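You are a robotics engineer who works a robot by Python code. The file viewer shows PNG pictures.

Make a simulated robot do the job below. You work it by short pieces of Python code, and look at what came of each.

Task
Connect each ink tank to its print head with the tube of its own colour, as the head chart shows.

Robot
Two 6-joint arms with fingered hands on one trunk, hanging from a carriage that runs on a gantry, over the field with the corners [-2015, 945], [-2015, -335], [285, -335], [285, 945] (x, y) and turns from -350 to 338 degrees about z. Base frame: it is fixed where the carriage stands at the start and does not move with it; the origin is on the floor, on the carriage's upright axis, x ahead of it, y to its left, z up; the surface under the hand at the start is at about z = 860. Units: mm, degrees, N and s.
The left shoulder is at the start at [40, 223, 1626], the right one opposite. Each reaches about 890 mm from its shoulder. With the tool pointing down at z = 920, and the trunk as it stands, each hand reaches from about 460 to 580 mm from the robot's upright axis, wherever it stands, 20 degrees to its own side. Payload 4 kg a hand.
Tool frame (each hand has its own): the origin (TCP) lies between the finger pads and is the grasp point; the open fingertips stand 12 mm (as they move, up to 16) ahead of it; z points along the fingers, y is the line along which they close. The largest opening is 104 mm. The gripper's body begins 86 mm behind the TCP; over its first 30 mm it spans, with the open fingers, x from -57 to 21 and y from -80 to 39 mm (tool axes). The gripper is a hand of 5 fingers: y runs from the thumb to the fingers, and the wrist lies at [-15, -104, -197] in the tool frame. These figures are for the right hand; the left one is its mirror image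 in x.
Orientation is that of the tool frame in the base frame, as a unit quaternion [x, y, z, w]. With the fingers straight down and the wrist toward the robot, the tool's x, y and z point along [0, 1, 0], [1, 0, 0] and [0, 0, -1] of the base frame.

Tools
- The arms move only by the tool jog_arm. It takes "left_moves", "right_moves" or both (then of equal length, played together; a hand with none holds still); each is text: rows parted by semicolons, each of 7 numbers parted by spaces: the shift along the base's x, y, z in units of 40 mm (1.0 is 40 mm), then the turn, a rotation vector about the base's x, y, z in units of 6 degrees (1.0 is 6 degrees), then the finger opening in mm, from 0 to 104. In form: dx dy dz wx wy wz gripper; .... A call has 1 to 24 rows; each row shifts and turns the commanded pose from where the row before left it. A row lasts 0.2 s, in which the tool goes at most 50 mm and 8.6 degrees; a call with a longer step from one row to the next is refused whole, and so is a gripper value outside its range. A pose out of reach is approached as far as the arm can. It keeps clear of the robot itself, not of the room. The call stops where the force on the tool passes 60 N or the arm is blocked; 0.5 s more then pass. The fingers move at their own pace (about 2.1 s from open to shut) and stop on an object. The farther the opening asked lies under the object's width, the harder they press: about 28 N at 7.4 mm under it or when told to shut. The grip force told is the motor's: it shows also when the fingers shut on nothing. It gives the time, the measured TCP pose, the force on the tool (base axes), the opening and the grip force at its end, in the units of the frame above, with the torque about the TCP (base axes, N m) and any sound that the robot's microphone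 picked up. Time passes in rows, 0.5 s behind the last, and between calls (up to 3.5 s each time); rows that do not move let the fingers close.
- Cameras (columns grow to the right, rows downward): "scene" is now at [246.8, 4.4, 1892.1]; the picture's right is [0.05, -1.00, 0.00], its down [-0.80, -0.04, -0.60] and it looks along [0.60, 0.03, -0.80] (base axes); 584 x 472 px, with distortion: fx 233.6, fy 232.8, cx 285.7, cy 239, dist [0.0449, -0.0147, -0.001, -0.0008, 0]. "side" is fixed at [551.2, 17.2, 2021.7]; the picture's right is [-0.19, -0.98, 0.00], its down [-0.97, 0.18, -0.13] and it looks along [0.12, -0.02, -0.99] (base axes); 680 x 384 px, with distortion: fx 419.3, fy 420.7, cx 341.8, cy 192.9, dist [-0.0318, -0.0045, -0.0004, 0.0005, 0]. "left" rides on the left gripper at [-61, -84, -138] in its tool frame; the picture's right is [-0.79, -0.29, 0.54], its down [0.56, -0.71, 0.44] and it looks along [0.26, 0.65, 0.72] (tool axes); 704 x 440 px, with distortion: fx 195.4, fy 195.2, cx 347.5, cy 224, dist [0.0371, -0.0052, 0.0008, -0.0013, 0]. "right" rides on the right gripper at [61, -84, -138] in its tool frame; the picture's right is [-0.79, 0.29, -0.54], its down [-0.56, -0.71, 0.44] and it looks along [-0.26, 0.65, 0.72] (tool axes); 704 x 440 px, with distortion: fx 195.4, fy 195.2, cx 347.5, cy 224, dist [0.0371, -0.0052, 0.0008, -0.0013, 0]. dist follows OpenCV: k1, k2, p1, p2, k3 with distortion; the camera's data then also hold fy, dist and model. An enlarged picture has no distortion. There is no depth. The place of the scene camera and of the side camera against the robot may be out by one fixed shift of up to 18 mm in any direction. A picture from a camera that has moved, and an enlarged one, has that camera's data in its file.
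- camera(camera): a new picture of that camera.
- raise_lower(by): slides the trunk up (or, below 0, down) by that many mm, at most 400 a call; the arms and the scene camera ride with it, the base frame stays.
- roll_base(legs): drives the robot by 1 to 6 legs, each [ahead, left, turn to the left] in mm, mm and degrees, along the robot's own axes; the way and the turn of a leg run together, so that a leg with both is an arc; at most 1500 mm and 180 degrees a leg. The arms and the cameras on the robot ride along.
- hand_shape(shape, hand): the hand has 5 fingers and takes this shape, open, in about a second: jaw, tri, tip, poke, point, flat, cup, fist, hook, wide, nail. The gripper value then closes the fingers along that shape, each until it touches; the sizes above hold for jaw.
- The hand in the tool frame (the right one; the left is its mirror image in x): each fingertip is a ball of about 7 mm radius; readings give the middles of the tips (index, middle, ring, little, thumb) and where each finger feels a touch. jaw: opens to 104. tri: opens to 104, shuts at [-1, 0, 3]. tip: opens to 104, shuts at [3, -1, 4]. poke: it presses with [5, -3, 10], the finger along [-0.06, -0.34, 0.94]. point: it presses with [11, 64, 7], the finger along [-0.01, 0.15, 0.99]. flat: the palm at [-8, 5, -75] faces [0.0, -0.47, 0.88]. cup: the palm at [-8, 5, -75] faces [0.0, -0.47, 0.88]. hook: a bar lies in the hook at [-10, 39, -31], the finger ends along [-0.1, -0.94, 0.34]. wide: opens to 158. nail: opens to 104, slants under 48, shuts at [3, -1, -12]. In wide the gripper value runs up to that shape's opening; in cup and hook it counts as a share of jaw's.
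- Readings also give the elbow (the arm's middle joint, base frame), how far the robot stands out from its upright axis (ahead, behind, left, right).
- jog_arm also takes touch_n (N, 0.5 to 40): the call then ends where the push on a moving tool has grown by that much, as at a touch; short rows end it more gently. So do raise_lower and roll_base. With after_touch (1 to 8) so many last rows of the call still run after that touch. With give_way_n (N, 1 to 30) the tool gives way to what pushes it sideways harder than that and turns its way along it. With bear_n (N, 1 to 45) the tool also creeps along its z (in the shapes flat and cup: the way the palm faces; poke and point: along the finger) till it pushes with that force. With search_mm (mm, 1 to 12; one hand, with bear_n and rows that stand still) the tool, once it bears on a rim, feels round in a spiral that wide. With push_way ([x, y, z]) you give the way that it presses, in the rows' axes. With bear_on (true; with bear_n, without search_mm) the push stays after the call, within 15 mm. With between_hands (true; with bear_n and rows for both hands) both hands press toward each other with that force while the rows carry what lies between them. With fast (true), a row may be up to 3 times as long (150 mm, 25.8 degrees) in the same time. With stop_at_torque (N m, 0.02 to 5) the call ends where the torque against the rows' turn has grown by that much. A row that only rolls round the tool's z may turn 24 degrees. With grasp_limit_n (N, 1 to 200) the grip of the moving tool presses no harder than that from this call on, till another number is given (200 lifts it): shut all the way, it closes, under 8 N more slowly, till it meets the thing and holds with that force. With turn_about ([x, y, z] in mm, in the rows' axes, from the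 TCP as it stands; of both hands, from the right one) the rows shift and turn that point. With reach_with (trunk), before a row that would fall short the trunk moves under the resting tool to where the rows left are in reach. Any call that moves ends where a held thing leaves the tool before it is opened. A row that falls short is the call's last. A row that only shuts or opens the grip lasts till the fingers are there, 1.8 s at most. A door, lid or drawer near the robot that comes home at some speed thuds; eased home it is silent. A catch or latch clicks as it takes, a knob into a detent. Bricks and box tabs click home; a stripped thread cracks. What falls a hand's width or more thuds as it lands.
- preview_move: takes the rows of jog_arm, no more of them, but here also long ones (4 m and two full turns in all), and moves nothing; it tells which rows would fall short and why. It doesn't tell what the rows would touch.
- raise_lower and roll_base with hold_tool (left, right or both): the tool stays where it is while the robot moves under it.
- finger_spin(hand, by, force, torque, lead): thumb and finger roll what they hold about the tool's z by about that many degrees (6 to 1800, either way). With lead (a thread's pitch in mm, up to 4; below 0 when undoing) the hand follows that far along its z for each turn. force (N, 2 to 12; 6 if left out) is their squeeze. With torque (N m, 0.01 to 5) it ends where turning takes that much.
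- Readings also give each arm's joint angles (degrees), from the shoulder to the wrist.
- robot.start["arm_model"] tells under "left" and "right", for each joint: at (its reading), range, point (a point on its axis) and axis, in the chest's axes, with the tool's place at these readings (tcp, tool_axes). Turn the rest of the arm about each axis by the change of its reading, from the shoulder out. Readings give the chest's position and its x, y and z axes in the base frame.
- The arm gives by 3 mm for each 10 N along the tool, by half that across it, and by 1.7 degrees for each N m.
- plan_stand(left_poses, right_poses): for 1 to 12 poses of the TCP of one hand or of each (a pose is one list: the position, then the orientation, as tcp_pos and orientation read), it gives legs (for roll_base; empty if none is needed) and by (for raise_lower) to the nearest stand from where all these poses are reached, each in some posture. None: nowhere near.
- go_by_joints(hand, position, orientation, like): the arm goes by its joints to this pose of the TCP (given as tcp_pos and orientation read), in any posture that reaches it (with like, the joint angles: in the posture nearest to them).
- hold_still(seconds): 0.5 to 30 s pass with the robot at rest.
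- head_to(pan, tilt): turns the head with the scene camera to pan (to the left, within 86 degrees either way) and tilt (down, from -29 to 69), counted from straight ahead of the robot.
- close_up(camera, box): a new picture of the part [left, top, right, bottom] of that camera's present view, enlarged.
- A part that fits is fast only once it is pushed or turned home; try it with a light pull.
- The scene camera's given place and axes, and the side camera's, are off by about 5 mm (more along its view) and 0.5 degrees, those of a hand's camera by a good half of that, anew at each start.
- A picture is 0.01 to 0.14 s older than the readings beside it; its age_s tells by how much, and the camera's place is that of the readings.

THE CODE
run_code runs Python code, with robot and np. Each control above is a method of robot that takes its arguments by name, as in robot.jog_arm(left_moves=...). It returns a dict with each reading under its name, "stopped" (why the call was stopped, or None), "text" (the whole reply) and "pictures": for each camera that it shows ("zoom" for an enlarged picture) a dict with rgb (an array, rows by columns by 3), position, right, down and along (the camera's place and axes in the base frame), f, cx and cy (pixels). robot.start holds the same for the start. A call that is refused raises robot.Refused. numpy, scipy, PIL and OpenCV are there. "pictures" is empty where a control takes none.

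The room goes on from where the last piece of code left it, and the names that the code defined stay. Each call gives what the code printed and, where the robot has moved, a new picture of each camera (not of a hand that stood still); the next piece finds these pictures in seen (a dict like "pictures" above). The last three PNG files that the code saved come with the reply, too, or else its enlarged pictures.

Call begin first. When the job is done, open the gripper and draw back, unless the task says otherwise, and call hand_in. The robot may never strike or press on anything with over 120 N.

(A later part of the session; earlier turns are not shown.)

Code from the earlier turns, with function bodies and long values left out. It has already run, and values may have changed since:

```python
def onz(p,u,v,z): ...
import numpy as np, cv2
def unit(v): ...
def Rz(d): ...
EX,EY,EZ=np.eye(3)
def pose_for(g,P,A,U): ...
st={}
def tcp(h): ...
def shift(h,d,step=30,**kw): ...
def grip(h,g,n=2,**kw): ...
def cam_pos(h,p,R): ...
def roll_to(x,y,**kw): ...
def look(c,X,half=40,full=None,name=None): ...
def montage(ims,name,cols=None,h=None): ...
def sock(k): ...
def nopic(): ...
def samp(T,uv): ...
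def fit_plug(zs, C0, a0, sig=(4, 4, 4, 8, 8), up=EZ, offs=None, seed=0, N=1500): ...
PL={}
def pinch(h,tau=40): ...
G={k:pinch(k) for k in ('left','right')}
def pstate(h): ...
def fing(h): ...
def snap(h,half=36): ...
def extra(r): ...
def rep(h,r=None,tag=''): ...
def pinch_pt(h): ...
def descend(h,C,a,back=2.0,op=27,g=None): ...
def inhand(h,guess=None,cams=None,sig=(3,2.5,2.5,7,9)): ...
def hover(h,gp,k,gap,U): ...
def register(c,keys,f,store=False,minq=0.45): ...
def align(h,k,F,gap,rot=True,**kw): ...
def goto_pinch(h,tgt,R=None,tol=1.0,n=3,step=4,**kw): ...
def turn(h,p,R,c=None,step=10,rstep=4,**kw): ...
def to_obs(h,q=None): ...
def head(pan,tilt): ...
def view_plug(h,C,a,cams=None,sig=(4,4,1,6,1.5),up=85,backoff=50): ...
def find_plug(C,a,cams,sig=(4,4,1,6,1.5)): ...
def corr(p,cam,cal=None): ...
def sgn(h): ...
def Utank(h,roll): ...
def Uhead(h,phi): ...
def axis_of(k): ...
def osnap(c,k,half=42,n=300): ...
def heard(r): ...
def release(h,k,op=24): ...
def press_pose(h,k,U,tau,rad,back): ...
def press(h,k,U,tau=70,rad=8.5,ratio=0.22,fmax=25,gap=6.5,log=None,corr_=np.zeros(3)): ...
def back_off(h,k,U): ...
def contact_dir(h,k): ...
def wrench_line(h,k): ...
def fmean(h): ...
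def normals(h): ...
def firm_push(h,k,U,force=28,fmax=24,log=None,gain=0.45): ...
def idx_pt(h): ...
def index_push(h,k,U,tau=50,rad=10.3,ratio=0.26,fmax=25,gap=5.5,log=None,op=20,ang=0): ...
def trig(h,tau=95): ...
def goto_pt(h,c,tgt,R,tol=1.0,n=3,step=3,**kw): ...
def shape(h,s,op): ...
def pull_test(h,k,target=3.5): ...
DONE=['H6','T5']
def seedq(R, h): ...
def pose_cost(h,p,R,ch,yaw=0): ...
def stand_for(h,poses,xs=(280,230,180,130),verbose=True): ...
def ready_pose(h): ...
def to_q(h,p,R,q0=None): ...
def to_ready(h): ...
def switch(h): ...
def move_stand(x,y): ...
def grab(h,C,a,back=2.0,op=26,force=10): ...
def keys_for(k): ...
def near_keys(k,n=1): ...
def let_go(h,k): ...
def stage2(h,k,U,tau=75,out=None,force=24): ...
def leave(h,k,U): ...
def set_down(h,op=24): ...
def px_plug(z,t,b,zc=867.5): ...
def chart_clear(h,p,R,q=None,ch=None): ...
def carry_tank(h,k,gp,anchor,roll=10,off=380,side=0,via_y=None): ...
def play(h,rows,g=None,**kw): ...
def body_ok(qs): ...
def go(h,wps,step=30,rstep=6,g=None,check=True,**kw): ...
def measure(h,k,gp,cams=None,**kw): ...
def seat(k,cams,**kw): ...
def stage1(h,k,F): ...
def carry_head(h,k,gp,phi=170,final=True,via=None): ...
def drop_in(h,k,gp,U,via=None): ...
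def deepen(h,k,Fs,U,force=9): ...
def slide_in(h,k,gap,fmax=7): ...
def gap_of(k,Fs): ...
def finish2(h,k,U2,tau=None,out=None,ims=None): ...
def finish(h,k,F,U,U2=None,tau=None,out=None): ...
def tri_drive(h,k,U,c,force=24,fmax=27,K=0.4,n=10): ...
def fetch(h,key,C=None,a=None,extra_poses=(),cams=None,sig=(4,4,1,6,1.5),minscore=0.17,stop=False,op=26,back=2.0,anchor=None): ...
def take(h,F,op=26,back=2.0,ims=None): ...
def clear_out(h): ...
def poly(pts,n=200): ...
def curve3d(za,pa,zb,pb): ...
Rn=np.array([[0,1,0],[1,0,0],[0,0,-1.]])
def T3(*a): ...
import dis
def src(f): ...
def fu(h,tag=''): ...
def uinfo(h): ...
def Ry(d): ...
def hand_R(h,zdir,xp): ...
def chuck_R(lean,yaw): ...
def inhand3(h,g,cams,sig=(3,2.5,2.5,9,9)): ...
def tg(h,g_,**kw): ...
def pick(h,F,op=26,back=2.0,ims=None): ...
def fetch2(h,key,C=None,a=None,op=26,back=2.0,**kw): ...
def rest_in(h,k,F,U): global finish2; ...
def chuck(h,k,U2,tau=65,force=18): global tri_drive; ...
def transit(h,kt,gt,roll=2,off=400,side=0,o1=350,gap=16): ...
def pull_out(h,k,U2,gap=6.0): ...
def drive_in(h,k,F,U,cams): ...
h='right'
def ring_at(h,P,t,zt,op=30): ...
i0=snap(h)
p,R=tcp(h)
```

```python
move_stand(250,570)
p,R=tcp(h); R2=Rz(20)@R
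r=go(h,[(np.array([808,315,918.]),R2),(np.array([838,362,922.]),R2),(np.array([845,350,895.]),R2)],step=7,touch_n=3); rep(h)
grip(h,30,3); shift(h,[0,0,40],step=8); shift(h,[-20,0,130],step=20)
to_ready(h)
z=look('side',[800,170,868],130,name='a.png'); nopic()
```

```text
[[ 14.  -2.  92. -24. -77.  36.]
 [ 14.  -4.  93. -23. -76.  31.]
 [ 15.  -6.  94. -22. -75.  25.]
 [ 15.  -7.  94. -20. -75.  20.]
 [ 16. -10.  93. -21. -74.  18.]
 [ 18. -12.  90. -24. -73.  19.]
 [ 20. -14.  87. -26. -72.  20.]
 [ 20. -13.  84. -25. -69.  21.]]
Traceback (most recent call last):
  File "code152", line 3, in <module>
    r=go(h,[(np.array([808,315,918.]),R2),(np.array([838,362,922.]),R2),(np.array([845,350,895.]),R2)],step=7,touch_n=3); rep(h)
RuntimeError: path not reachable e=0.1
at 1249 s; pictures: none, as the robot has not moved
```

```python
p,R=tcp(h); R2=Rz(20)@R
go(h,[(p+[14,0,12],R2)],step=7,touch_n=3); rep(h)
roll_to(265,655,touch_n=3); rep(h)
r=go(h,[(np.array([838,362,922.]),R2),(np.array([845,350,895.]),R2)],step=7,touch_n=3); rep(h)
grip(h,30,3); shift(h,[0,0,40],step=8); shift(h,[-20,0,130],step=20)
to_ready(h)
z=look('side',[800,170,868],130,name='a.png'); nopic()
```

```text
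R t 1250.7 tcp [807.3, 242.6, 919.2] F [0.0, -0.5, 0.7] w 0.0 gf 4.4 q [ 15   4  95  -8 -75  18]  
rolled [266.2, 653.3, 1348.0] [266.7, 651.5, -0.2] None []
 R t 1253.3 tcp [822.9, 327.5, 918.2] F [-0.1, -0.2, 0.5] w 0.0 gf 4.0 q [ 15   3  95  -8 -76  18]  
 R t 1256.5 tcp [843.4, 349.6, 895.4] F [-0.2, -0.2, -0.6] w 0.0 gf 3.6 q [ 18   0  87 -12 -70  19]  
obs R t 1264.1 tcp [773.5, 418.1, 1084.6] F [0.5, -0.5, 0.4] w 30.7 gf 0.1 q [ 13  23 126  42 -89  50]
at 1264 s; pictures: scene, right, left, side, a.png, n.png
```

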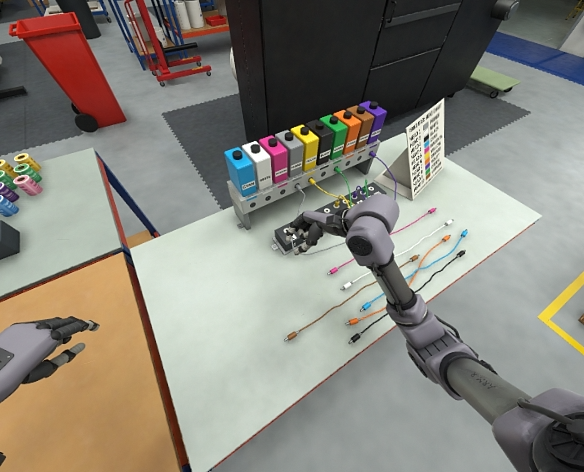

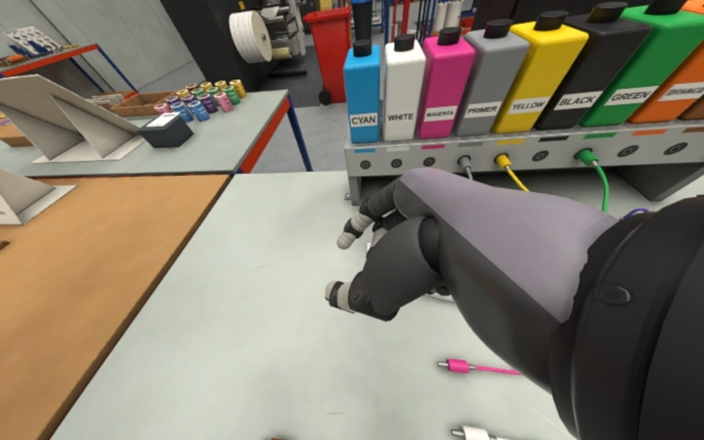

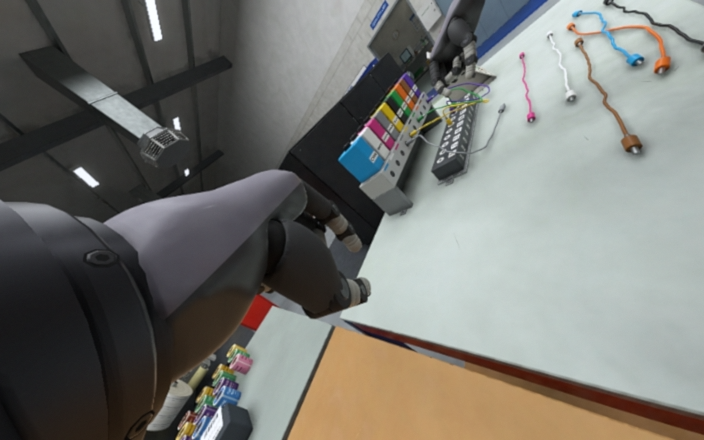

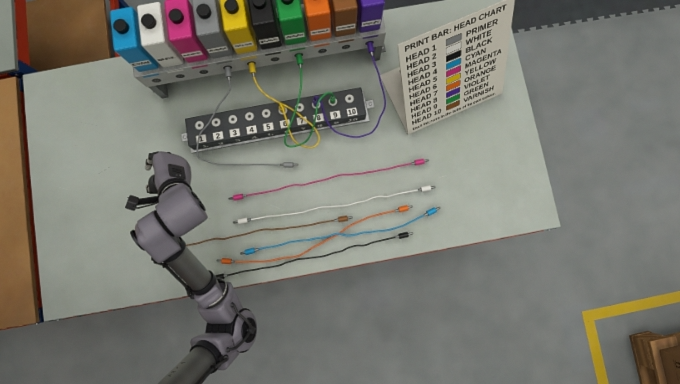

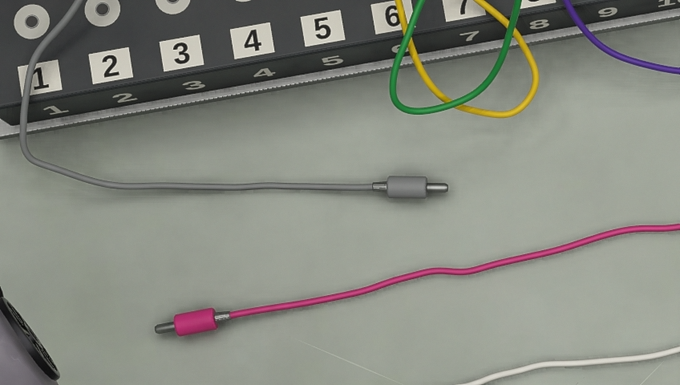

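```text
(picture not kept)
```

```python
C,a=px_plug(z,(448,187),(373,186)); print(C,a); PL['greyR']=(C,a)
h='left'
F,gp=fetch2(h,'greyR',C=C,a=a)
```

```text
[793.53 125.02 867.5 ] [-0.19 -0.98  0.  ]
obs R t 1267.8 tcp [788.5, 422.2, 1122.8] F [0.2, -0.1, -0.9] w 30.7 gf 0.0 q [ 15  32 125  67 -72 -27]  
stand 1.2 280 -57 [[7, 8, 96, 41, -68, 14], [10, 19, 105, 49, -76, 24], [14, 23, 114, 52, -84, 34]]
obs L t 1273.2 tcp [775.3, 889.9, 1084.9] F [0.9, 0.0, 0.2] w 25.8 gf 0.0 q [ 12  24 126  43 -88  50]  
rolled [280.3, -58.7, 1347.9] [279.6, -60.5, -0.1] None []
plug [792.86 123.91 866.81] dir -101.1 pitch -0.1 score [0.39, 0.43] off [-1.19 -0.74]
STOPPED after view
down L t 1283.5 tcp [794.7, 131.3, 868.6] F [-0.6, 0.2, -0.4] w 26.0 gf 0.0 q [  7   9  97  41 -68  14] touch row 10 
  pinch-C [0.52 0.43 1.46]
  w 26.0 gf 0.0 idx [-7.6, 18.8, 3.9] thumb [-0.5, -20.8, 3.0] touch [[-2.7, 21.4, 12.4], None] []
  w 13.1 gf 10.2 idx [-6.4, 9.1, 2.9] thumb [0.3, -13.4, 2.1] touch [[-4.0, 5.0, 4.6], [0.4, -8.7, 4.2]] []
  w 13.0 gf 10.0 idx [-6.4, 9.1, 2.9] thumb [0.9, -13.8, 2.0] touch [[-3.9, 4.8, 4.4], [-0.2, -8.2, 4.1]] []
  w 11.5 gf 9.5 idx [-6.4, 9.1, 2.9] thumb [-0.2, -13.1, 2.6] touch [[-4.5, 4.3, 3.7], [-1.6, -7.7, 3.7]] []
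inhand dC(a,lat,u) [ 2.19  1.1  -4.69] yaw,pitch [-1.36  1.97] score [0.43, 0.46] off [-0.47 -0.25]
at 1293 s; pictures: scene, right, left, side, a.png
```

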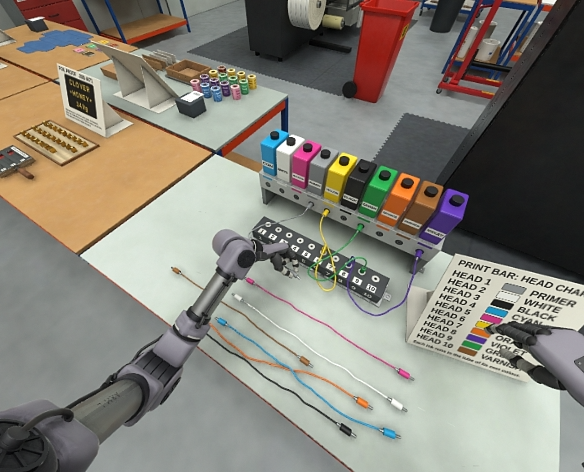

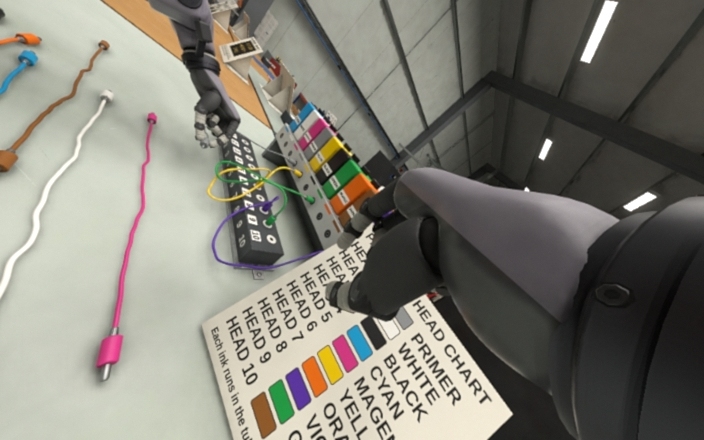

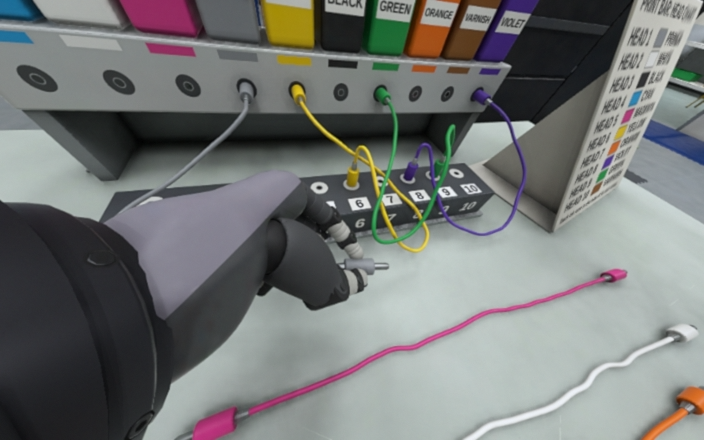

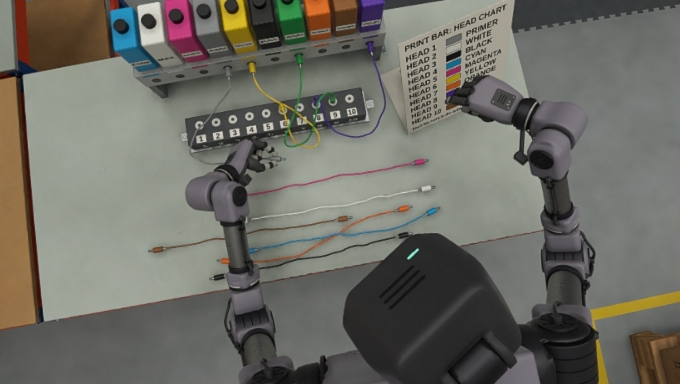

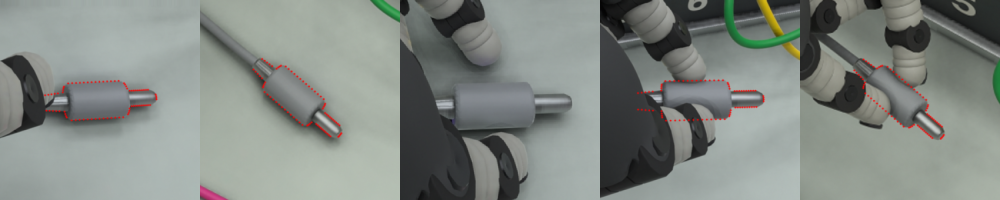

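```python
k='H1'
U=carry_head(h,k,gp,phi=165,final=False); fing(h)
z3=look('right',sock(k)+[0,0,45],90,name='c.png'); z=look('side',sock(k),130,name='a.png')
```

```text
stand 0.8 280 51 [[14, 14, 95, 49, -47, -89], [37, 11, 71, 39, -82, -71], [4, 24, 123, 42, -56, -66]]
rolled [280.1, 47.4, 1348.3] [280.8, 44.3, -0.0] None []
  w 11.6 gf 10.0 idx [-6.4, 9.1, 2.9] thumb [0.5, -12.5, 2.4] touch [[-4.5, 4.7, 3.7], [-0.8, -6.5, 3.6]] []
at 1304 s; pictures: scene, right, left, side, c.png, a.png
```

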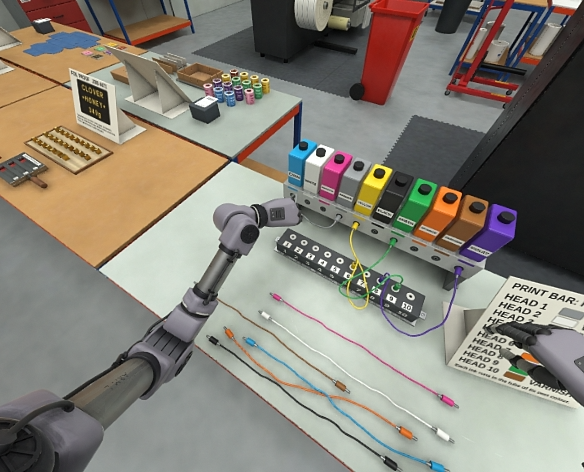

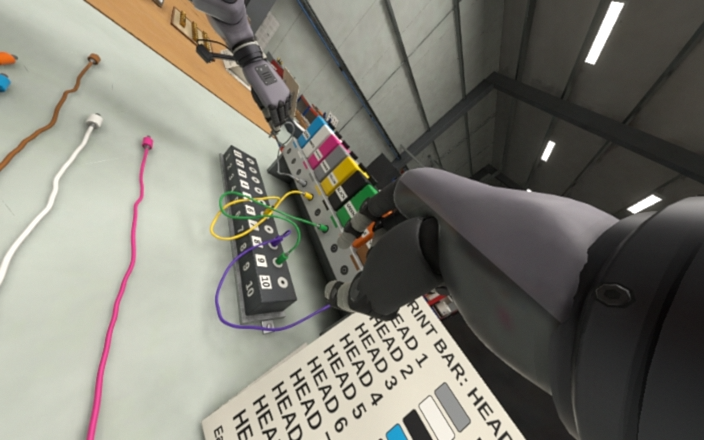

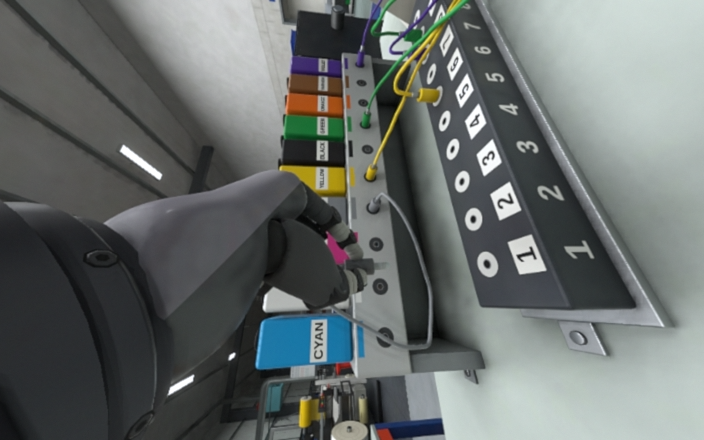

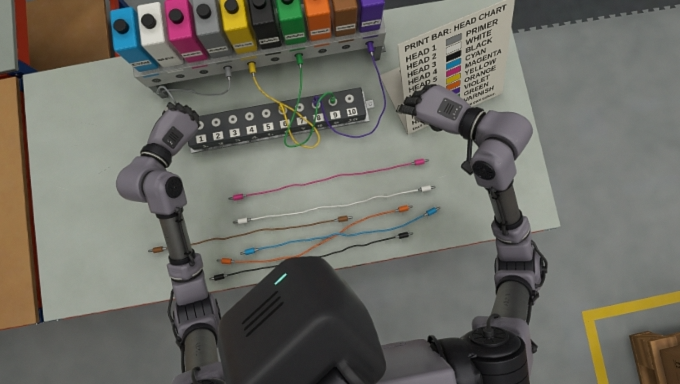

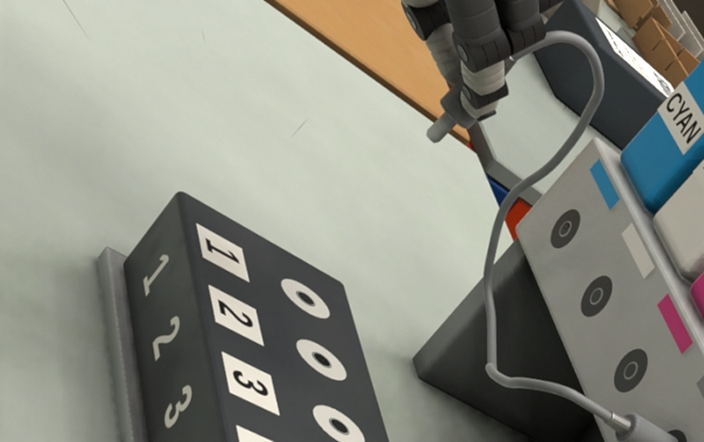

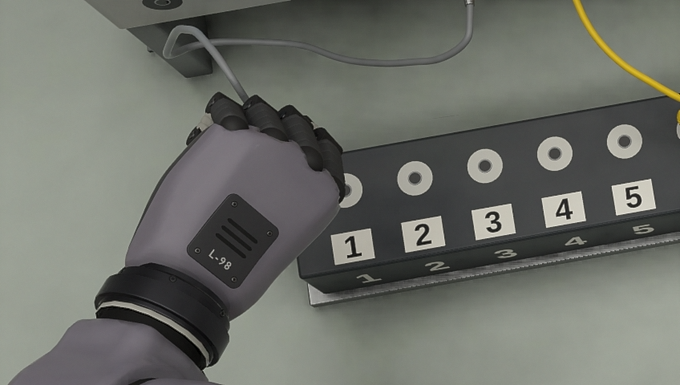

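```python
drop_in(h,k,gp,U)
F=measure(h,k,gp); montage(F['ims'],'b.png')
assert min(F['score'])>0.15 and np.linalg.norm(F['lat'])<7 and F['ang']<15
res=finish(h,k,F,U,U2=Uhead(h,160)); print(DONE)
z=look('side',[950,300,900],150,name='c.png')
```

```text
hover L t 1308.1 tcp [927.8, 343.5, 961.8] F [-0.6, 0.7, -0.2] w 11.6 gf 10.6 q [ 14  15  94  49 -47 -89]  
  w 11.6 gf 10.6 idx [-6.4, 9.1, 2.9] thumb [0.5, -12.5, 2.4] touch [[-3.5, 5.1, 3.0], [-0.7, -7.3, 4.5]] []
[('left', [0.2, -0.3, -0.2], ['H1', 'H2', 'H3']), ('right', [1.0, -1.1, -1.4], ['H1', 'H2', 'H3'])]
meas lat [-2.36  2.46  0.  ] gap 12.1 axis [-0.08 -0.01 -1.  ] ang 4.6 score [0.36, 0.42] | inhand [ 3.    0.19 -4.92] [-2.19  6.88]
[('left', [0.3, 1.9, 0.0], ['H1', 'H2', 'H3']), ('right', [1.0, -1.2, -1.5], ['H1', 'H2', 'H3'])]
meas lat [-1.19 -0.05  0.  ] gap 4.3 axis [-0.01  0.   -1.  ] ang 0.6 score [0.27, 0.32] | inhand [ 1.93  1.57 -4.8 ] [-2.22  7.53]
[('left', [0.4, 0.8, 1.3], ['H1', 'H2', 'H3']), ('right', [1.0, -1.1, -1.4], ['H1', 'H2', 'H3'])]
meas lat [-0.25  0.55  0.  ] gap 3.1 axis [-0.   -0.01 -1.  ] ang 0.5 score [0.31, 0.27] | inhand [ 4.03 -0.14 -3.41] [-1.9   7.56]
!! L t 1311.7 tcp [927.6, 340.7, 946.0] F [0.1, 0.1, 0.2] w 9.0 gf 9.9 q [ 12  15  92  55 -40 -98] stopped in row 5 (left hand): the held thing left the tool; the commanded pose is now the measured one 
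Traceback (most recent call last):
  File "code156", line 4, in <module>
    res=finish(h,k,F,U,U2=Uhead(h,160)); print(DONE)
RuntimeError: move cut short
at 1312 s; pictures: scene, left, side, b.png
```

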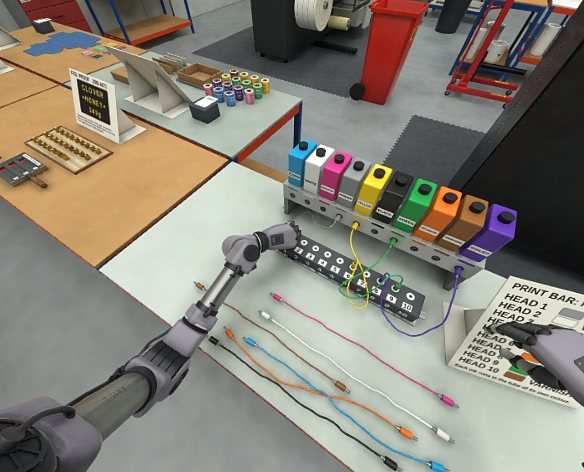

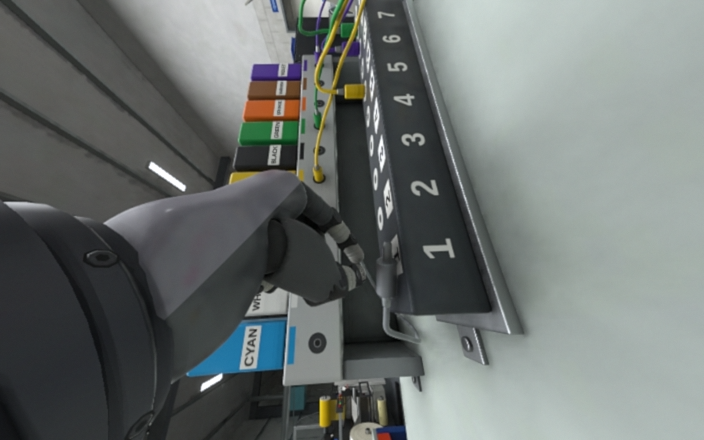

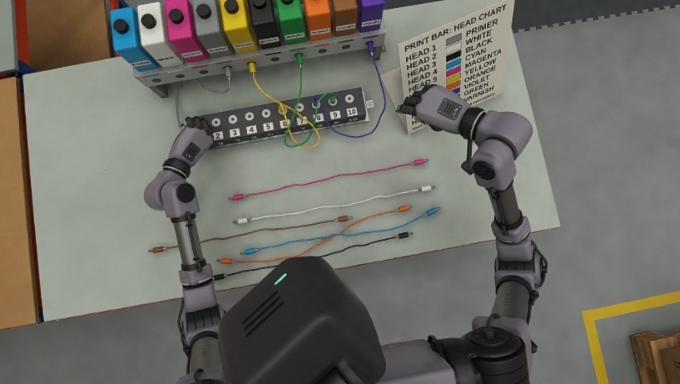

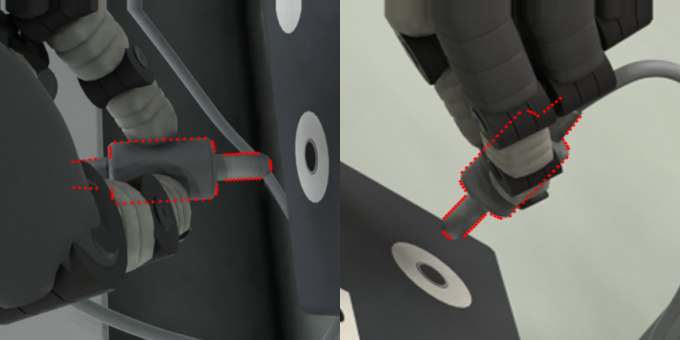

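```python
print(st['text'][:900])
z4=look('left',[905,345,925],50,name='d.png')
z3=look('right',[905,345,925],70,name='c.png')
shift(h,[0,0,50],step=8,touch_n=3); rep(h); shift(h,[-40,20,70],step=15)
z=look('side',[930,340,915],110,name='a.png')
```

```text
clock: 1311.7
left_tcp_pos: [927.6, 340.7, 946.0]
left_orientation: [0.853, 0.207, 0.478, 0.027]
left_force: [0.1, 0.1, 0.2]
left_torque: [-0.01, 0.01, 0.04]
left_grip_width: 9.0
left_grip_force: 9.9
left_shape: tip
left_fingertips: [[-6.2, 6.1, 1.6], [9.5, -4.3, -48.9], [25.8, -6.7, -56.6], [41.8, -9.1, -63.2], [-0.3, -7.1, 1.6]]
left_joint angles: [12.2, 14.8, 0.0, 92.4, 55.1, -40.2, -97.9]
left_elbow: [419.0, 359.4, 1028.2]
right_tcp_pos: [804.5, -180.2, 1121.6]
right_orientation: [0.298, 0.923, 0.198, 0.144]
right_force: [0.2, -0.1, 0.2]
right_torque: [0.03, -0.02, 0.03]
right_grip_width: 30.7
right_grip_force: 0.0
right_shape: tip
right_fingertips: [[7.1, 21.7, 3.7], [-10.2, -4.3, -47.3], [-25.6, -6.8, -55.1], [-41.6, -10.3, -61.9], [-0.2, -22.9, 3.1]]
right_joint angles: [14.6, 32.4, 0.0, 125.4, 66.9, -71.7, -27.2]
right_elbow: [422.8, -358.2, 1073.6]
left joints allow a turn about
 L t 1314.2 tcp [927.4, 339.8, 994.9] F [0.3, -0.3, 0.3] w 3.0 gf 0.0 q [ 13  16  99  50 -45 -89]
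at 1316 s; pictures: scene, left, side, d.png, c.png, a.png
```

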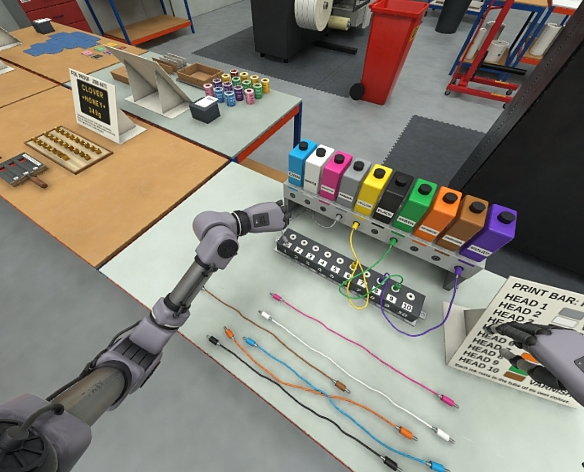

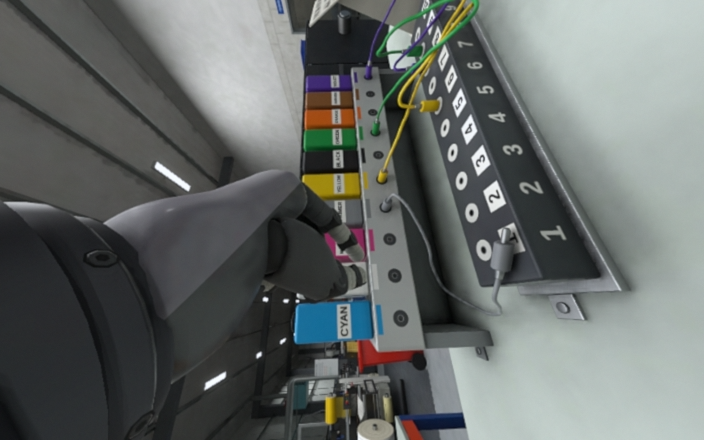

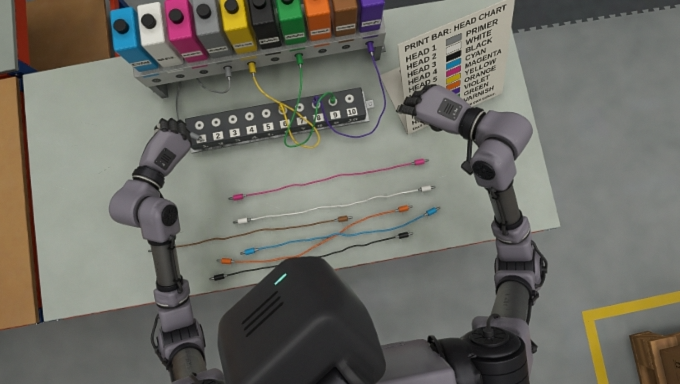

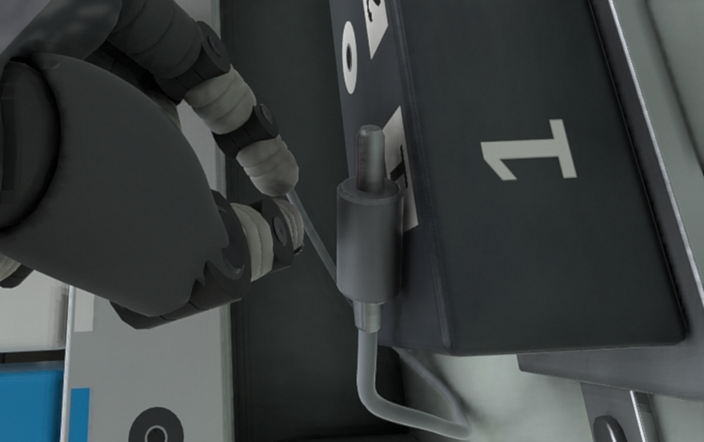

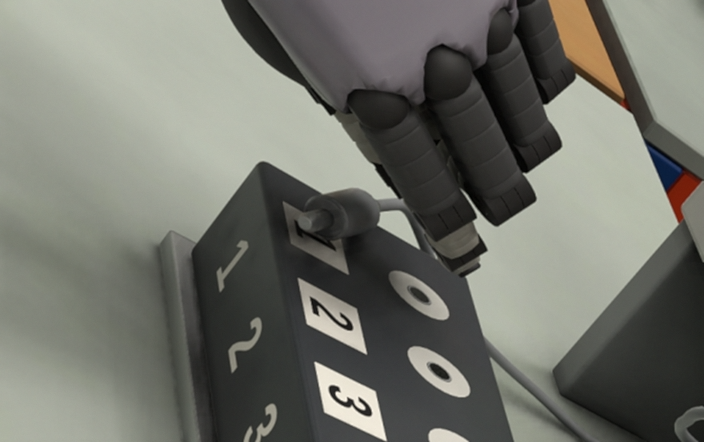

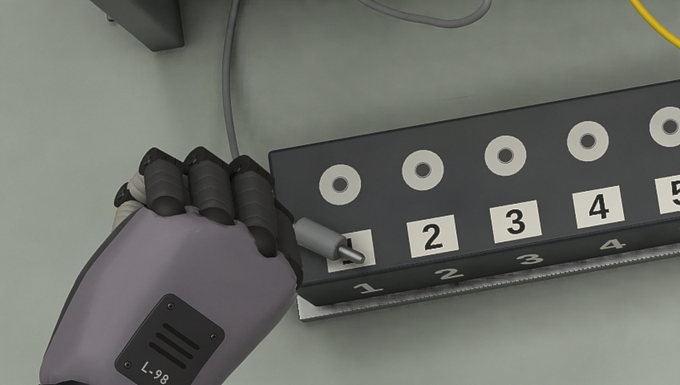

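```python
tipP=onz(z,365,260,922.2); back=onz(z,298,232,922.2); a=unit(tipP-back); C=tipP-27*a; print(C,a)
grip(h,26,2)
poses=[pose_for(G[h],C,a,EZ),pose_for(G[h],C-50*a+[0,0,85],a,EZ)]
x,y=stand_for(h,poses,xs=(280,))
shift(h,[-30,0,20],step=15); move_stand(x,y)
F=view_plug(h,C,a,cams=[h,'side'] if False else None,sig=(4,4,1.5,8,4)); montage(F['ims'],'a.png')
z3=look('right',C,60,name='c.png')
```

```text
[901.39 354.41 922.2 ] [-0.55 -0.84  0.  ]
stand 0.8 280 160 [[41, 10, 56, 52, -81, -13], [50, 14, 54, 54, -89, -9]]
rolled [280.9, 159.9, 1349.5] [280.3, 158.4, -0.0] None []
plug [901.57 354.29 921.52] dir -126.0 pitch -0.7 score [0.47, 0.51] off [ 0.21 -1.04]
at 1323 s; pictures: scene, right, left, side, a.png, c.png
```

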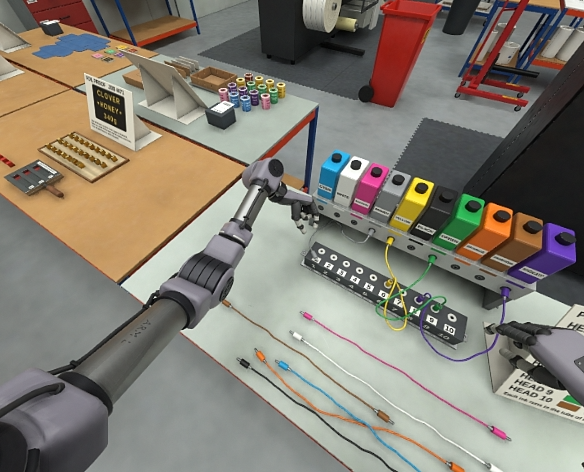

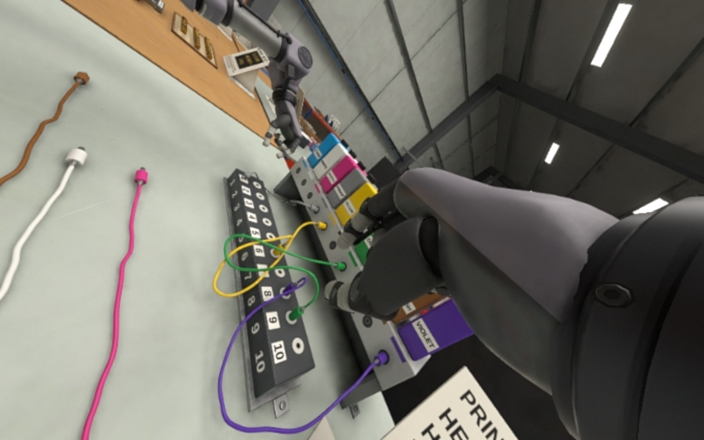

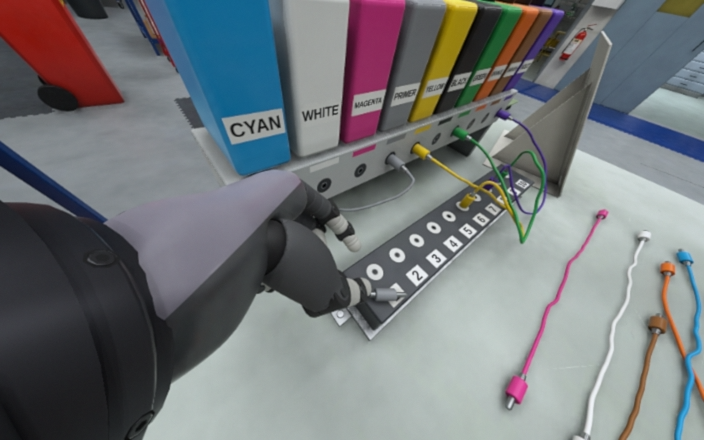

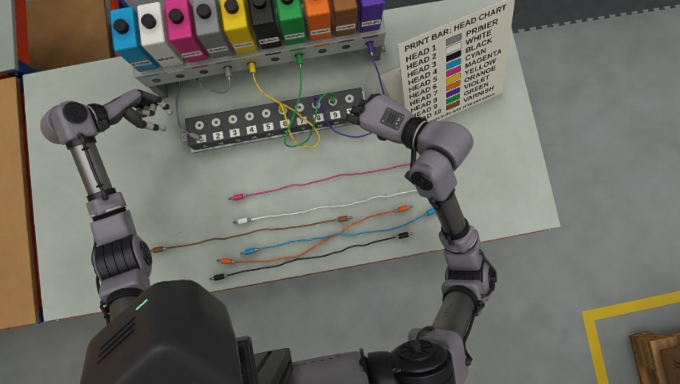

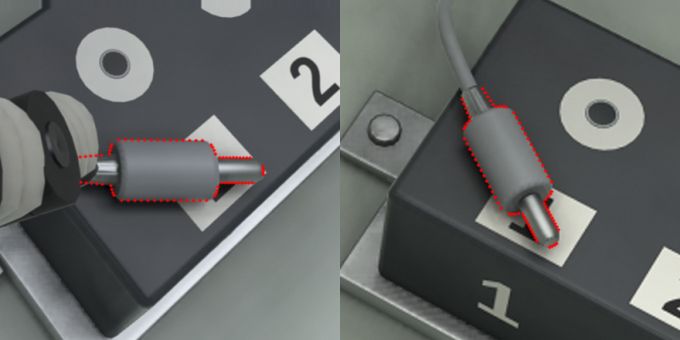

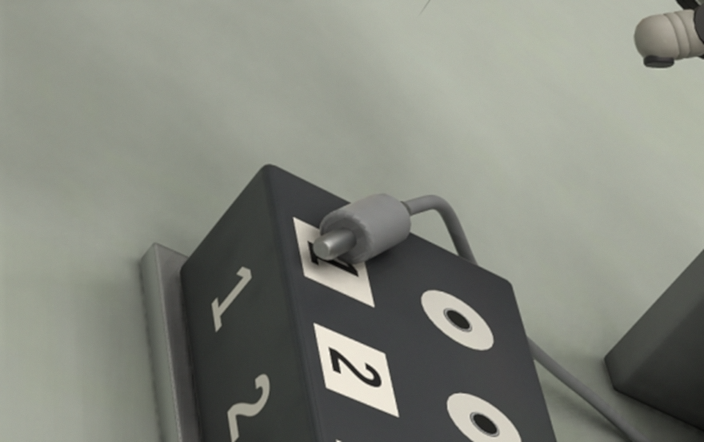

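```python
gp,ims=pick(h,F,op=25,back=2,ims=F['ims']); nopic()
```

```text
down L t 1327.3 tcp [905.6, 360.8, 925.7] F [0.5, 0.4, 0.8] w 24.2 gf 0.1 q [ 44  10  51  52 -82 -16] touch row 9  
  pinch-C [-0.1   0.74  3.88]
  w 24.2 gf 0.1 idx [-7.1, 19.1, 4.5] thumb [-0.2, -19.7, 3.2] touch [None, [6.1, -21.9, 12.0]] []
  w 13.4 gf 4.5 idx [-5.8, 11.0, 4.3] thumb [-0.9, -12.8, 2.8] touch [[-4.3, 6.4, 4.1], [-0.9, -7.4, 3.9]] []
  w 13.3 gf 4.8 idx [-6.1, 10.0, 3.9] thumb [0.0, -14.1, 2.4] touch [[-4.5, 6.1, 5.1], [-0.9, -8.1, 3.7]] []
  w 14.0 gf 4.5 idx [-6.0, 10.3, 2.7] thumb [0.0, -14.1, 2.4] touch [[-3.5, 4.6, 4.2], [-0.4, -8.1, 4.6]] []
inhand dC(a,lat,u) [ 3.28 -0.13 -5.41] yaw,pitch [-1.91  2.38] score [0.24, 0.32] off [-0.06 -2.16]
at 1336 s; pictures: scene, left, side, a.png, n.png
```

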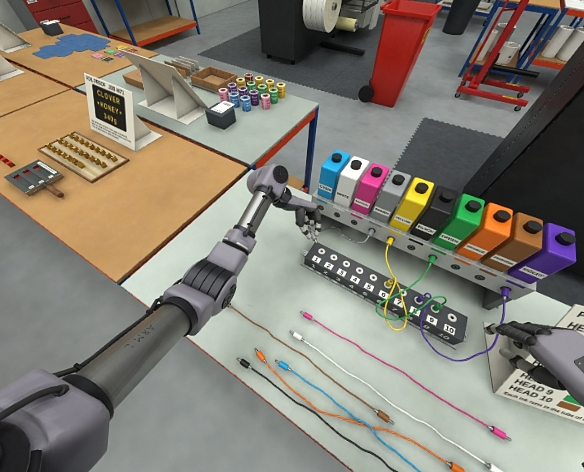

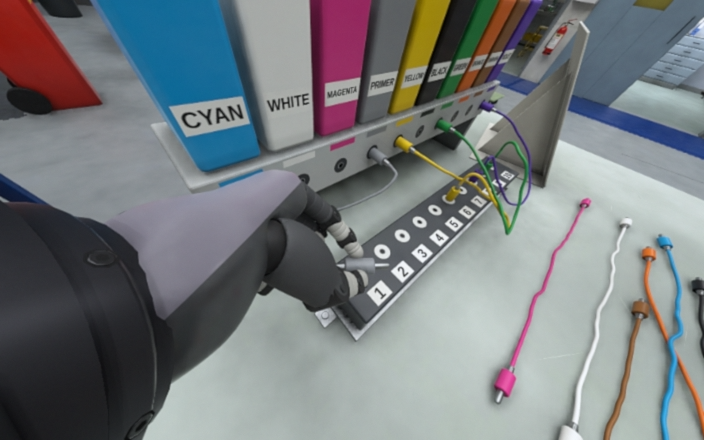

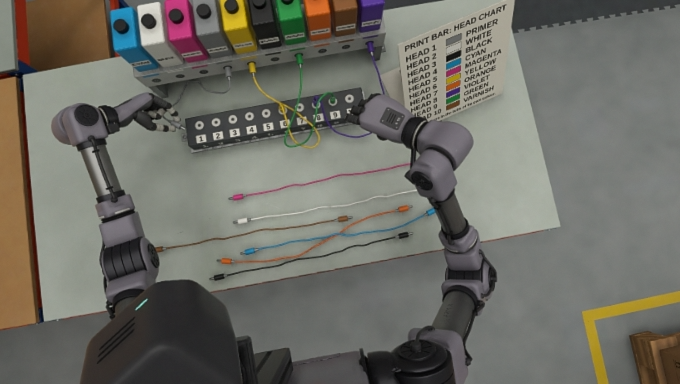

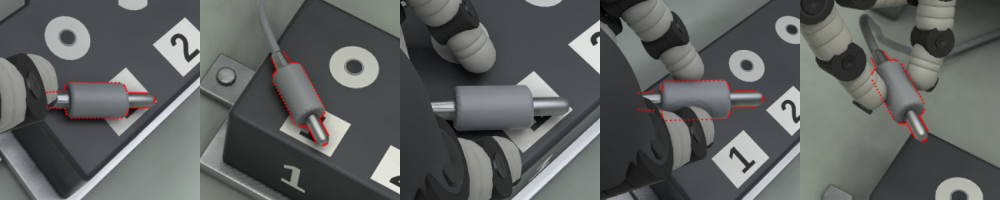

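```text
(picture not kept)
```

```python
def brief(f):
    out=[]
    for i in dis.get_instructions(f):
        if i.opname in('CACHE','RESUME','PUSH_NULL'): continue
        a=i.argrepr.replace(' + NULL|self','').replace(' + NULL','')
        out.append(a if i.opname.startswith(('LOAD','BINARY_OP','COMPARE')) else (('='+a) if i.opname.startswith('STORE') else i.opname.lower()[:9]+(str(i.arg) if i.opname.startswith('CALL') else '')))
    print(f.__name__,':',' '.join(out))
brief(slide_in); brief(stage1); brief(finish)
```

```text
slide_in : axis_of k call1 =A tcp h call1 0 binary_su =p0 build_lis =out shift h, A gap 4 + * 1.5 4 ('step', 'touch_n') call_kw4 =r range 6 call1 get_iter for_iter =i np array st h '_force' + binary_su call1 =F, F unary_neg A @ =f tcp h call1 0 binary_su p0 - A @ gap - =dep, out append '%.1f:%.1fN' dep, f build_tup % call1 pop_top f, fmax bool(>) pop_jump_ dep 12.5 bool(>) pop_jump_ f 5.5 bool(>) pop_jump_ dep 10.5 bool(>) pop_jump_ pop_top jump_forw dep 3 bool(>) pop_jump_ np clip -0.3 np cross wrench_line h, k call2 A call2 * 30 / -0.8 0.8 call3 jump_forw 0 =lat shift h, A 2.5 * lat + 1.2 ('step',) call_kw3 =r jump_back end_for pop_top print '  in' out call2 pop_top return_co
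stage1 : range 3 call1 get_iter for_iter =i align h, k F, i 0 bool(==) pop_jump_ 4 jump_forw 3 call4 pop_top measure h, k F 'g' binary_su (2, 2, 2, 4, 5) ('sig',) call_kw4 =F np linalg norm F 'lat' binary_su call1 1.1 bool(<) pop_jump_ jump_back F 'ang' binary_su 3.5 bool(<) pop_jump_ jump_back pop_top jump_forw end_for pop_top list F 'ims' binary_su call1 =ims np linalg norm F 'lat' binary_su call1 1.5 bool(>) pop_jump_ sorted F 'score' binary_su call1 -2 binary_su 0.11 bool(<) pop_jump_ montage ims 'a.png' call2 pop_top RuntimeError 'not aligned' call1 raise_var k 0 binary_su 'T' bool(==) pop_jump_ print '  cam x %.0f' cam_pos h build_lis tcp h call1 list_exte call_intr6 call_func0 0 binary_su F 'gap' binary_su + 10 + % call1 pop_top cam_pos h build_lis tcp h call1 list_exte call_intr6 call_func0 0 binary_su F 'gap' binary_su + 10 + 1026 bool(<) pop_jump_  raise_var axis_of k call1 =A tcp h call1 0 binary_su =p0 slide_in h, k F 'gap' binary_su 5.5 ('fmax',) call_kw4 pop_top tcp h call1 0 binary_su p0 - A @ F 'gap' binary_su - =depth ims osnap h, k call2 build_lis += =ims montage ims 'a.png' 4 240 ('h',) call_kw4 pop_top depth, ims build_tup return_va
finish : stage1 h, k F call3 unpack_se =depth, ims depth 6 bool(<) pop_jump_ RuntimeError 'too shallow' call1 raise_var let_go h, k call2 pop_top seat k, h OTHER h binary_su build_lis call2 =Fs, ims Fs 'ims' binary_su += =ims montage ims 'a.png' 4 240 ('h',) call_kw4 pop_top gap_of k, Fs call2 =d 8.7 d swap copy bool(<) pop_jump_ 12 bool(<) pop_jump_ jump_forw pop_top jump_forw max Fs 'score' binary_su call1 0.25 bool(>) pop_jump_ deepen h, k Fs, U call4 =Fs gap_of k, Fs call2 =d, ims Fs 'ims' binary_su += =ims montage ims 'a.png' 4 240 ('h',) call_kw4 pop_top 3 d swap copy bool(<) pop_jump_ 9 bool(<) pop_jump_ jump_forw pop_top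 jump_forw max Fs 'score' binary_su call1 0.15 bool(<) pop_jump_ RuntimeError 'not resting in socket' call1 raise_var finish2 h, k U2 pop_jump_ U jump_forw U2 tau, out ims call6 pop_top return_co
at 1336 s; pictures: none, as the robot has not moved
```

```python
def stage1(h,k,F):
    A=axis_of(k); ims=[]; inn=False
    for attempt in range(5):
        for i in range(4):
            align(h,k,F,4 if (i==0 and attempt==0) else 2.5)
            F=measure(h,k,F['g'],sig=(2,2,2,4,5))
            if np.linalg.norm(F['lat'])<0.7 and F['ang']<3: break
        ims=list(F['ims'])
        if np.linalg.norm(F['lat'])>1.3 or sorted(F['score'])[-2]<0.11:
            montage(ims,'a.png'); raise RuntimeError('not aligned')
        r=shift(h,A*(F['gap']+3.2),step=0.6,touch_n=1.4); rep(h,tag='entry')
        F=measure(h,k,F['g'],sig=(1.5,1.5,1.5,4,5)); ims+=F['ims']
        if F['gap']<-1.4 and np.linalg.norm(F['lat'])<1.4: inn=True; break
    if not inn:
        montage(ims,'a.png',4,h=240); raise RuntimeError('tip not in')
    p0=tcp(h)[0]; slide_in(h,k,F['gap'],fmax=5.5)
    depth=(tcp(h)[0]-p0)@A-F['gap']; ims+=[osnap(h,k)]; montage(ims,'a.png',4,h=240)
    return depth,ims
shift(h,[-45,0,40],step=12); fing(h)
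U=carry_head(h,k,gp,phi=165)
F=measure(h,k,gp); montage(F['ims'],'b.png'); nopic()
```

```text
w 14.0 gf 4.1 idx [-6.0, 10.3, 2.7] thumb [0.0, -14.1, 2.4] touch [[-3.6, 5.5, 3.9], [-0.7, -8.6, 3.6]] []
stand 0.8 280 51 [[14, 14, 95, 49, -47, -89], [37, 11, 71, 39, -82, -71], [4, 24, 123, 43, -55, -66]]
rolled [279.6, 51.5, 1347.5] [281.8, 48.4, -0.0] None []
!! L t 1344.0 tcp [854.4, 315.1, 1054.2] F [-0.5, -0.2, -0.2] w 10.1 gf 6.7 q [ 19  17 114  42 -81 -38] stopped in row 18 (left hand): the held thing left the tool; the commanded pose is now the measured one ['heard: thud']
Traceback (most recent call last):
  File "code161", line 20, in <module>
    U=carry_head(h,k,gp,phi=165)
  File "code76", line 7, in carry_head
    go(h,[pose_for(gp,[850,S[1],1060],-EZ,U),hover(h,gp,k,95,U)],step=15,rstep=4)
    ~~^^^^^^^^^^^^^^^^^^^^^^^^^^^^^^^^^^^^^^^^^^^^^^^^^^^^^^^^^^^^^^^^^^^^^^^^^^^
RuntimeError: move cut short
at 1344 s; pictures: scene, right, left, side
```

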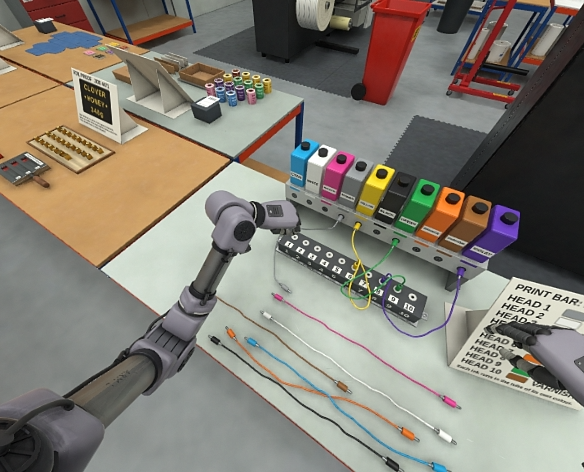

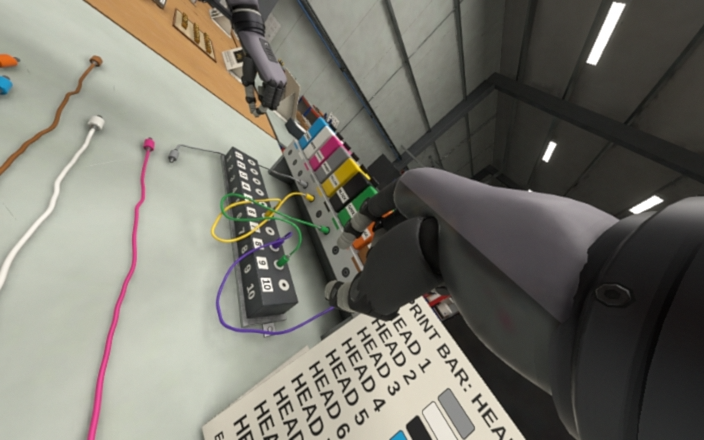

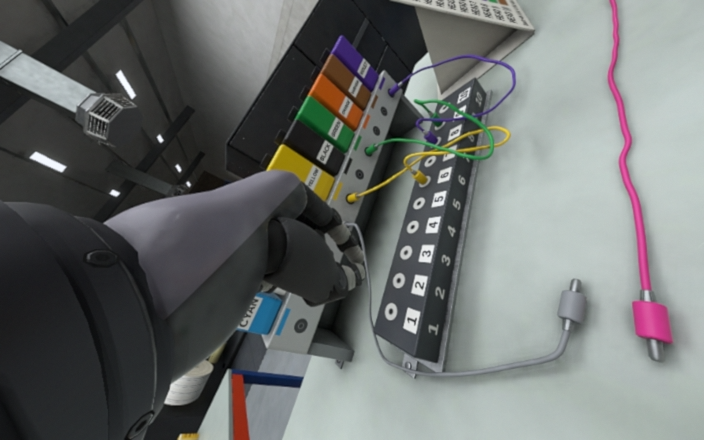

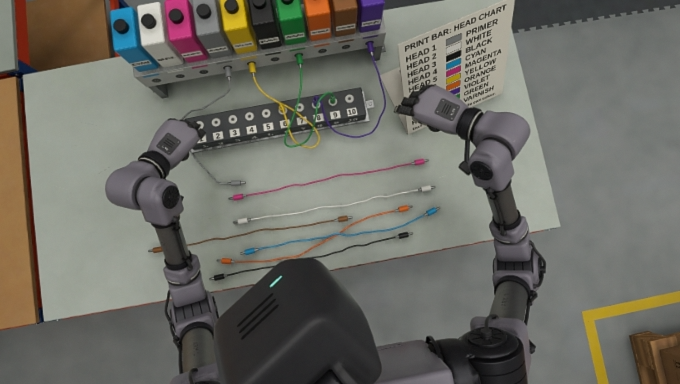

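```python
shift(h,[-40,-20,30],step=15); to_ready(h)
z=look('side',[775,265,868],80,name='a.png'); nopic()
for tau in (10,15,20):
  g=trig(h,tau)
  for phi in (175,155,135):
    p,R=pose_for(g,sock('H1')+[0,0,17],-EZ,Uhead(h,phi))
    res=[]
    for cz in (1348,1250):
      for off in (150,250,350):
        c,q=pose_cost(h,p,R,np.array([280,341-off,cz]))
        res.append((round(c,1),cz,off,None if q is None else np.round(q).astype(int).tolist()))
    res.sort(key=lambda x:x[0]); print(tau,phi,'cam',cam_pos(h,p,R).round(),'wrist',(p+R@[15,-104,-197]).round(),res[0],[r_ for r_ in res if r_[1]==1348][0])
```

```text
obs L t 1348.9 tcp [788.8, 288.3, 1085.2] F [-0.3, -0.7, -1.2] w 5.0 gf 0.0 q [ 13  24 125  44 -88  50]  
10 175 cam [777. 413. 895.] wrist [730. 429. 980.] (0.0, 1348, 250, [11, 13, 87, 79, -37, -150]) (0.0, 1348, 250, [11, 13, 87, 79, -37, -150])
10 155 cam [762. 355. 895.] wrist [713. 354. 980.] (np.float64(0.6), 1250, 350, [9, 15, 101, 36, -29, -103]) (np.float64(4.1), 1348, 350, [8, 14, 87, 58, -19, -128])
10 135 cam [767. 295. 895.] wrist [722. 278. 980.] (np.float64(2.6), 1250, 350, [11, 1, 92, -19, -22, -64]) (np.float64(11.3), 1348, 250, [11, -1, 68, -115, -9, 31])
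15 175 cam [774. 413. 908.] wrist [735. 429. 997.] (0.0, 1348, 250, [11, 12, 88, 70, -40, -139]) (0.0, 1348, 250, [11, 12, 88, 70, -40, -139])
15 155 cam [759. 354. 908.] wrist [717. 356. 997.] (np.float64(0.0), 1250, 350, [10, 15, 102, 33, -34, -97]) (np.float64(2.1), 1348, 350, [9, 14, 88, 49, -23, -116])
15 135 cam [766. 293. 908.] wrist [725. 281. 997.] (np.float64(0.5), 1250, 350, [13, 1, 94, -13, -30, -67]) (np.float64(11.5), 1348, 350, [11, 3, 72, -46, -8, -31])
20 175 cam [773. 413. 921.] wrist [ 741.  430. 1013.] (0.0, 1348, 250, [13, 12, 89, 63, -44, -130]) (0.0, 1348, 250, [13, 12, 89, 63, -44, -130])
20 155 cam [758. 353. 921.] wrist [ 723.  359. 1013.] (0.0, 1250, 350, [12, 16, 102, 32, -40, -92]) (np.float64(0.7), 1348, 350, [10, 14, 89, 43, -28, -108])
20 135 cam [765. 292. 921.] wrist [ 730.  286. 1013.] (np.float64(0.0), 1250, 350, [14, 2, 96, -9, -37, -67]) (np.float64(4.6), 1348, 350, [12, 2, 79, -17, -18, -58])
at 1349 s; pictures: scene, left, side, a.png, n.png
```

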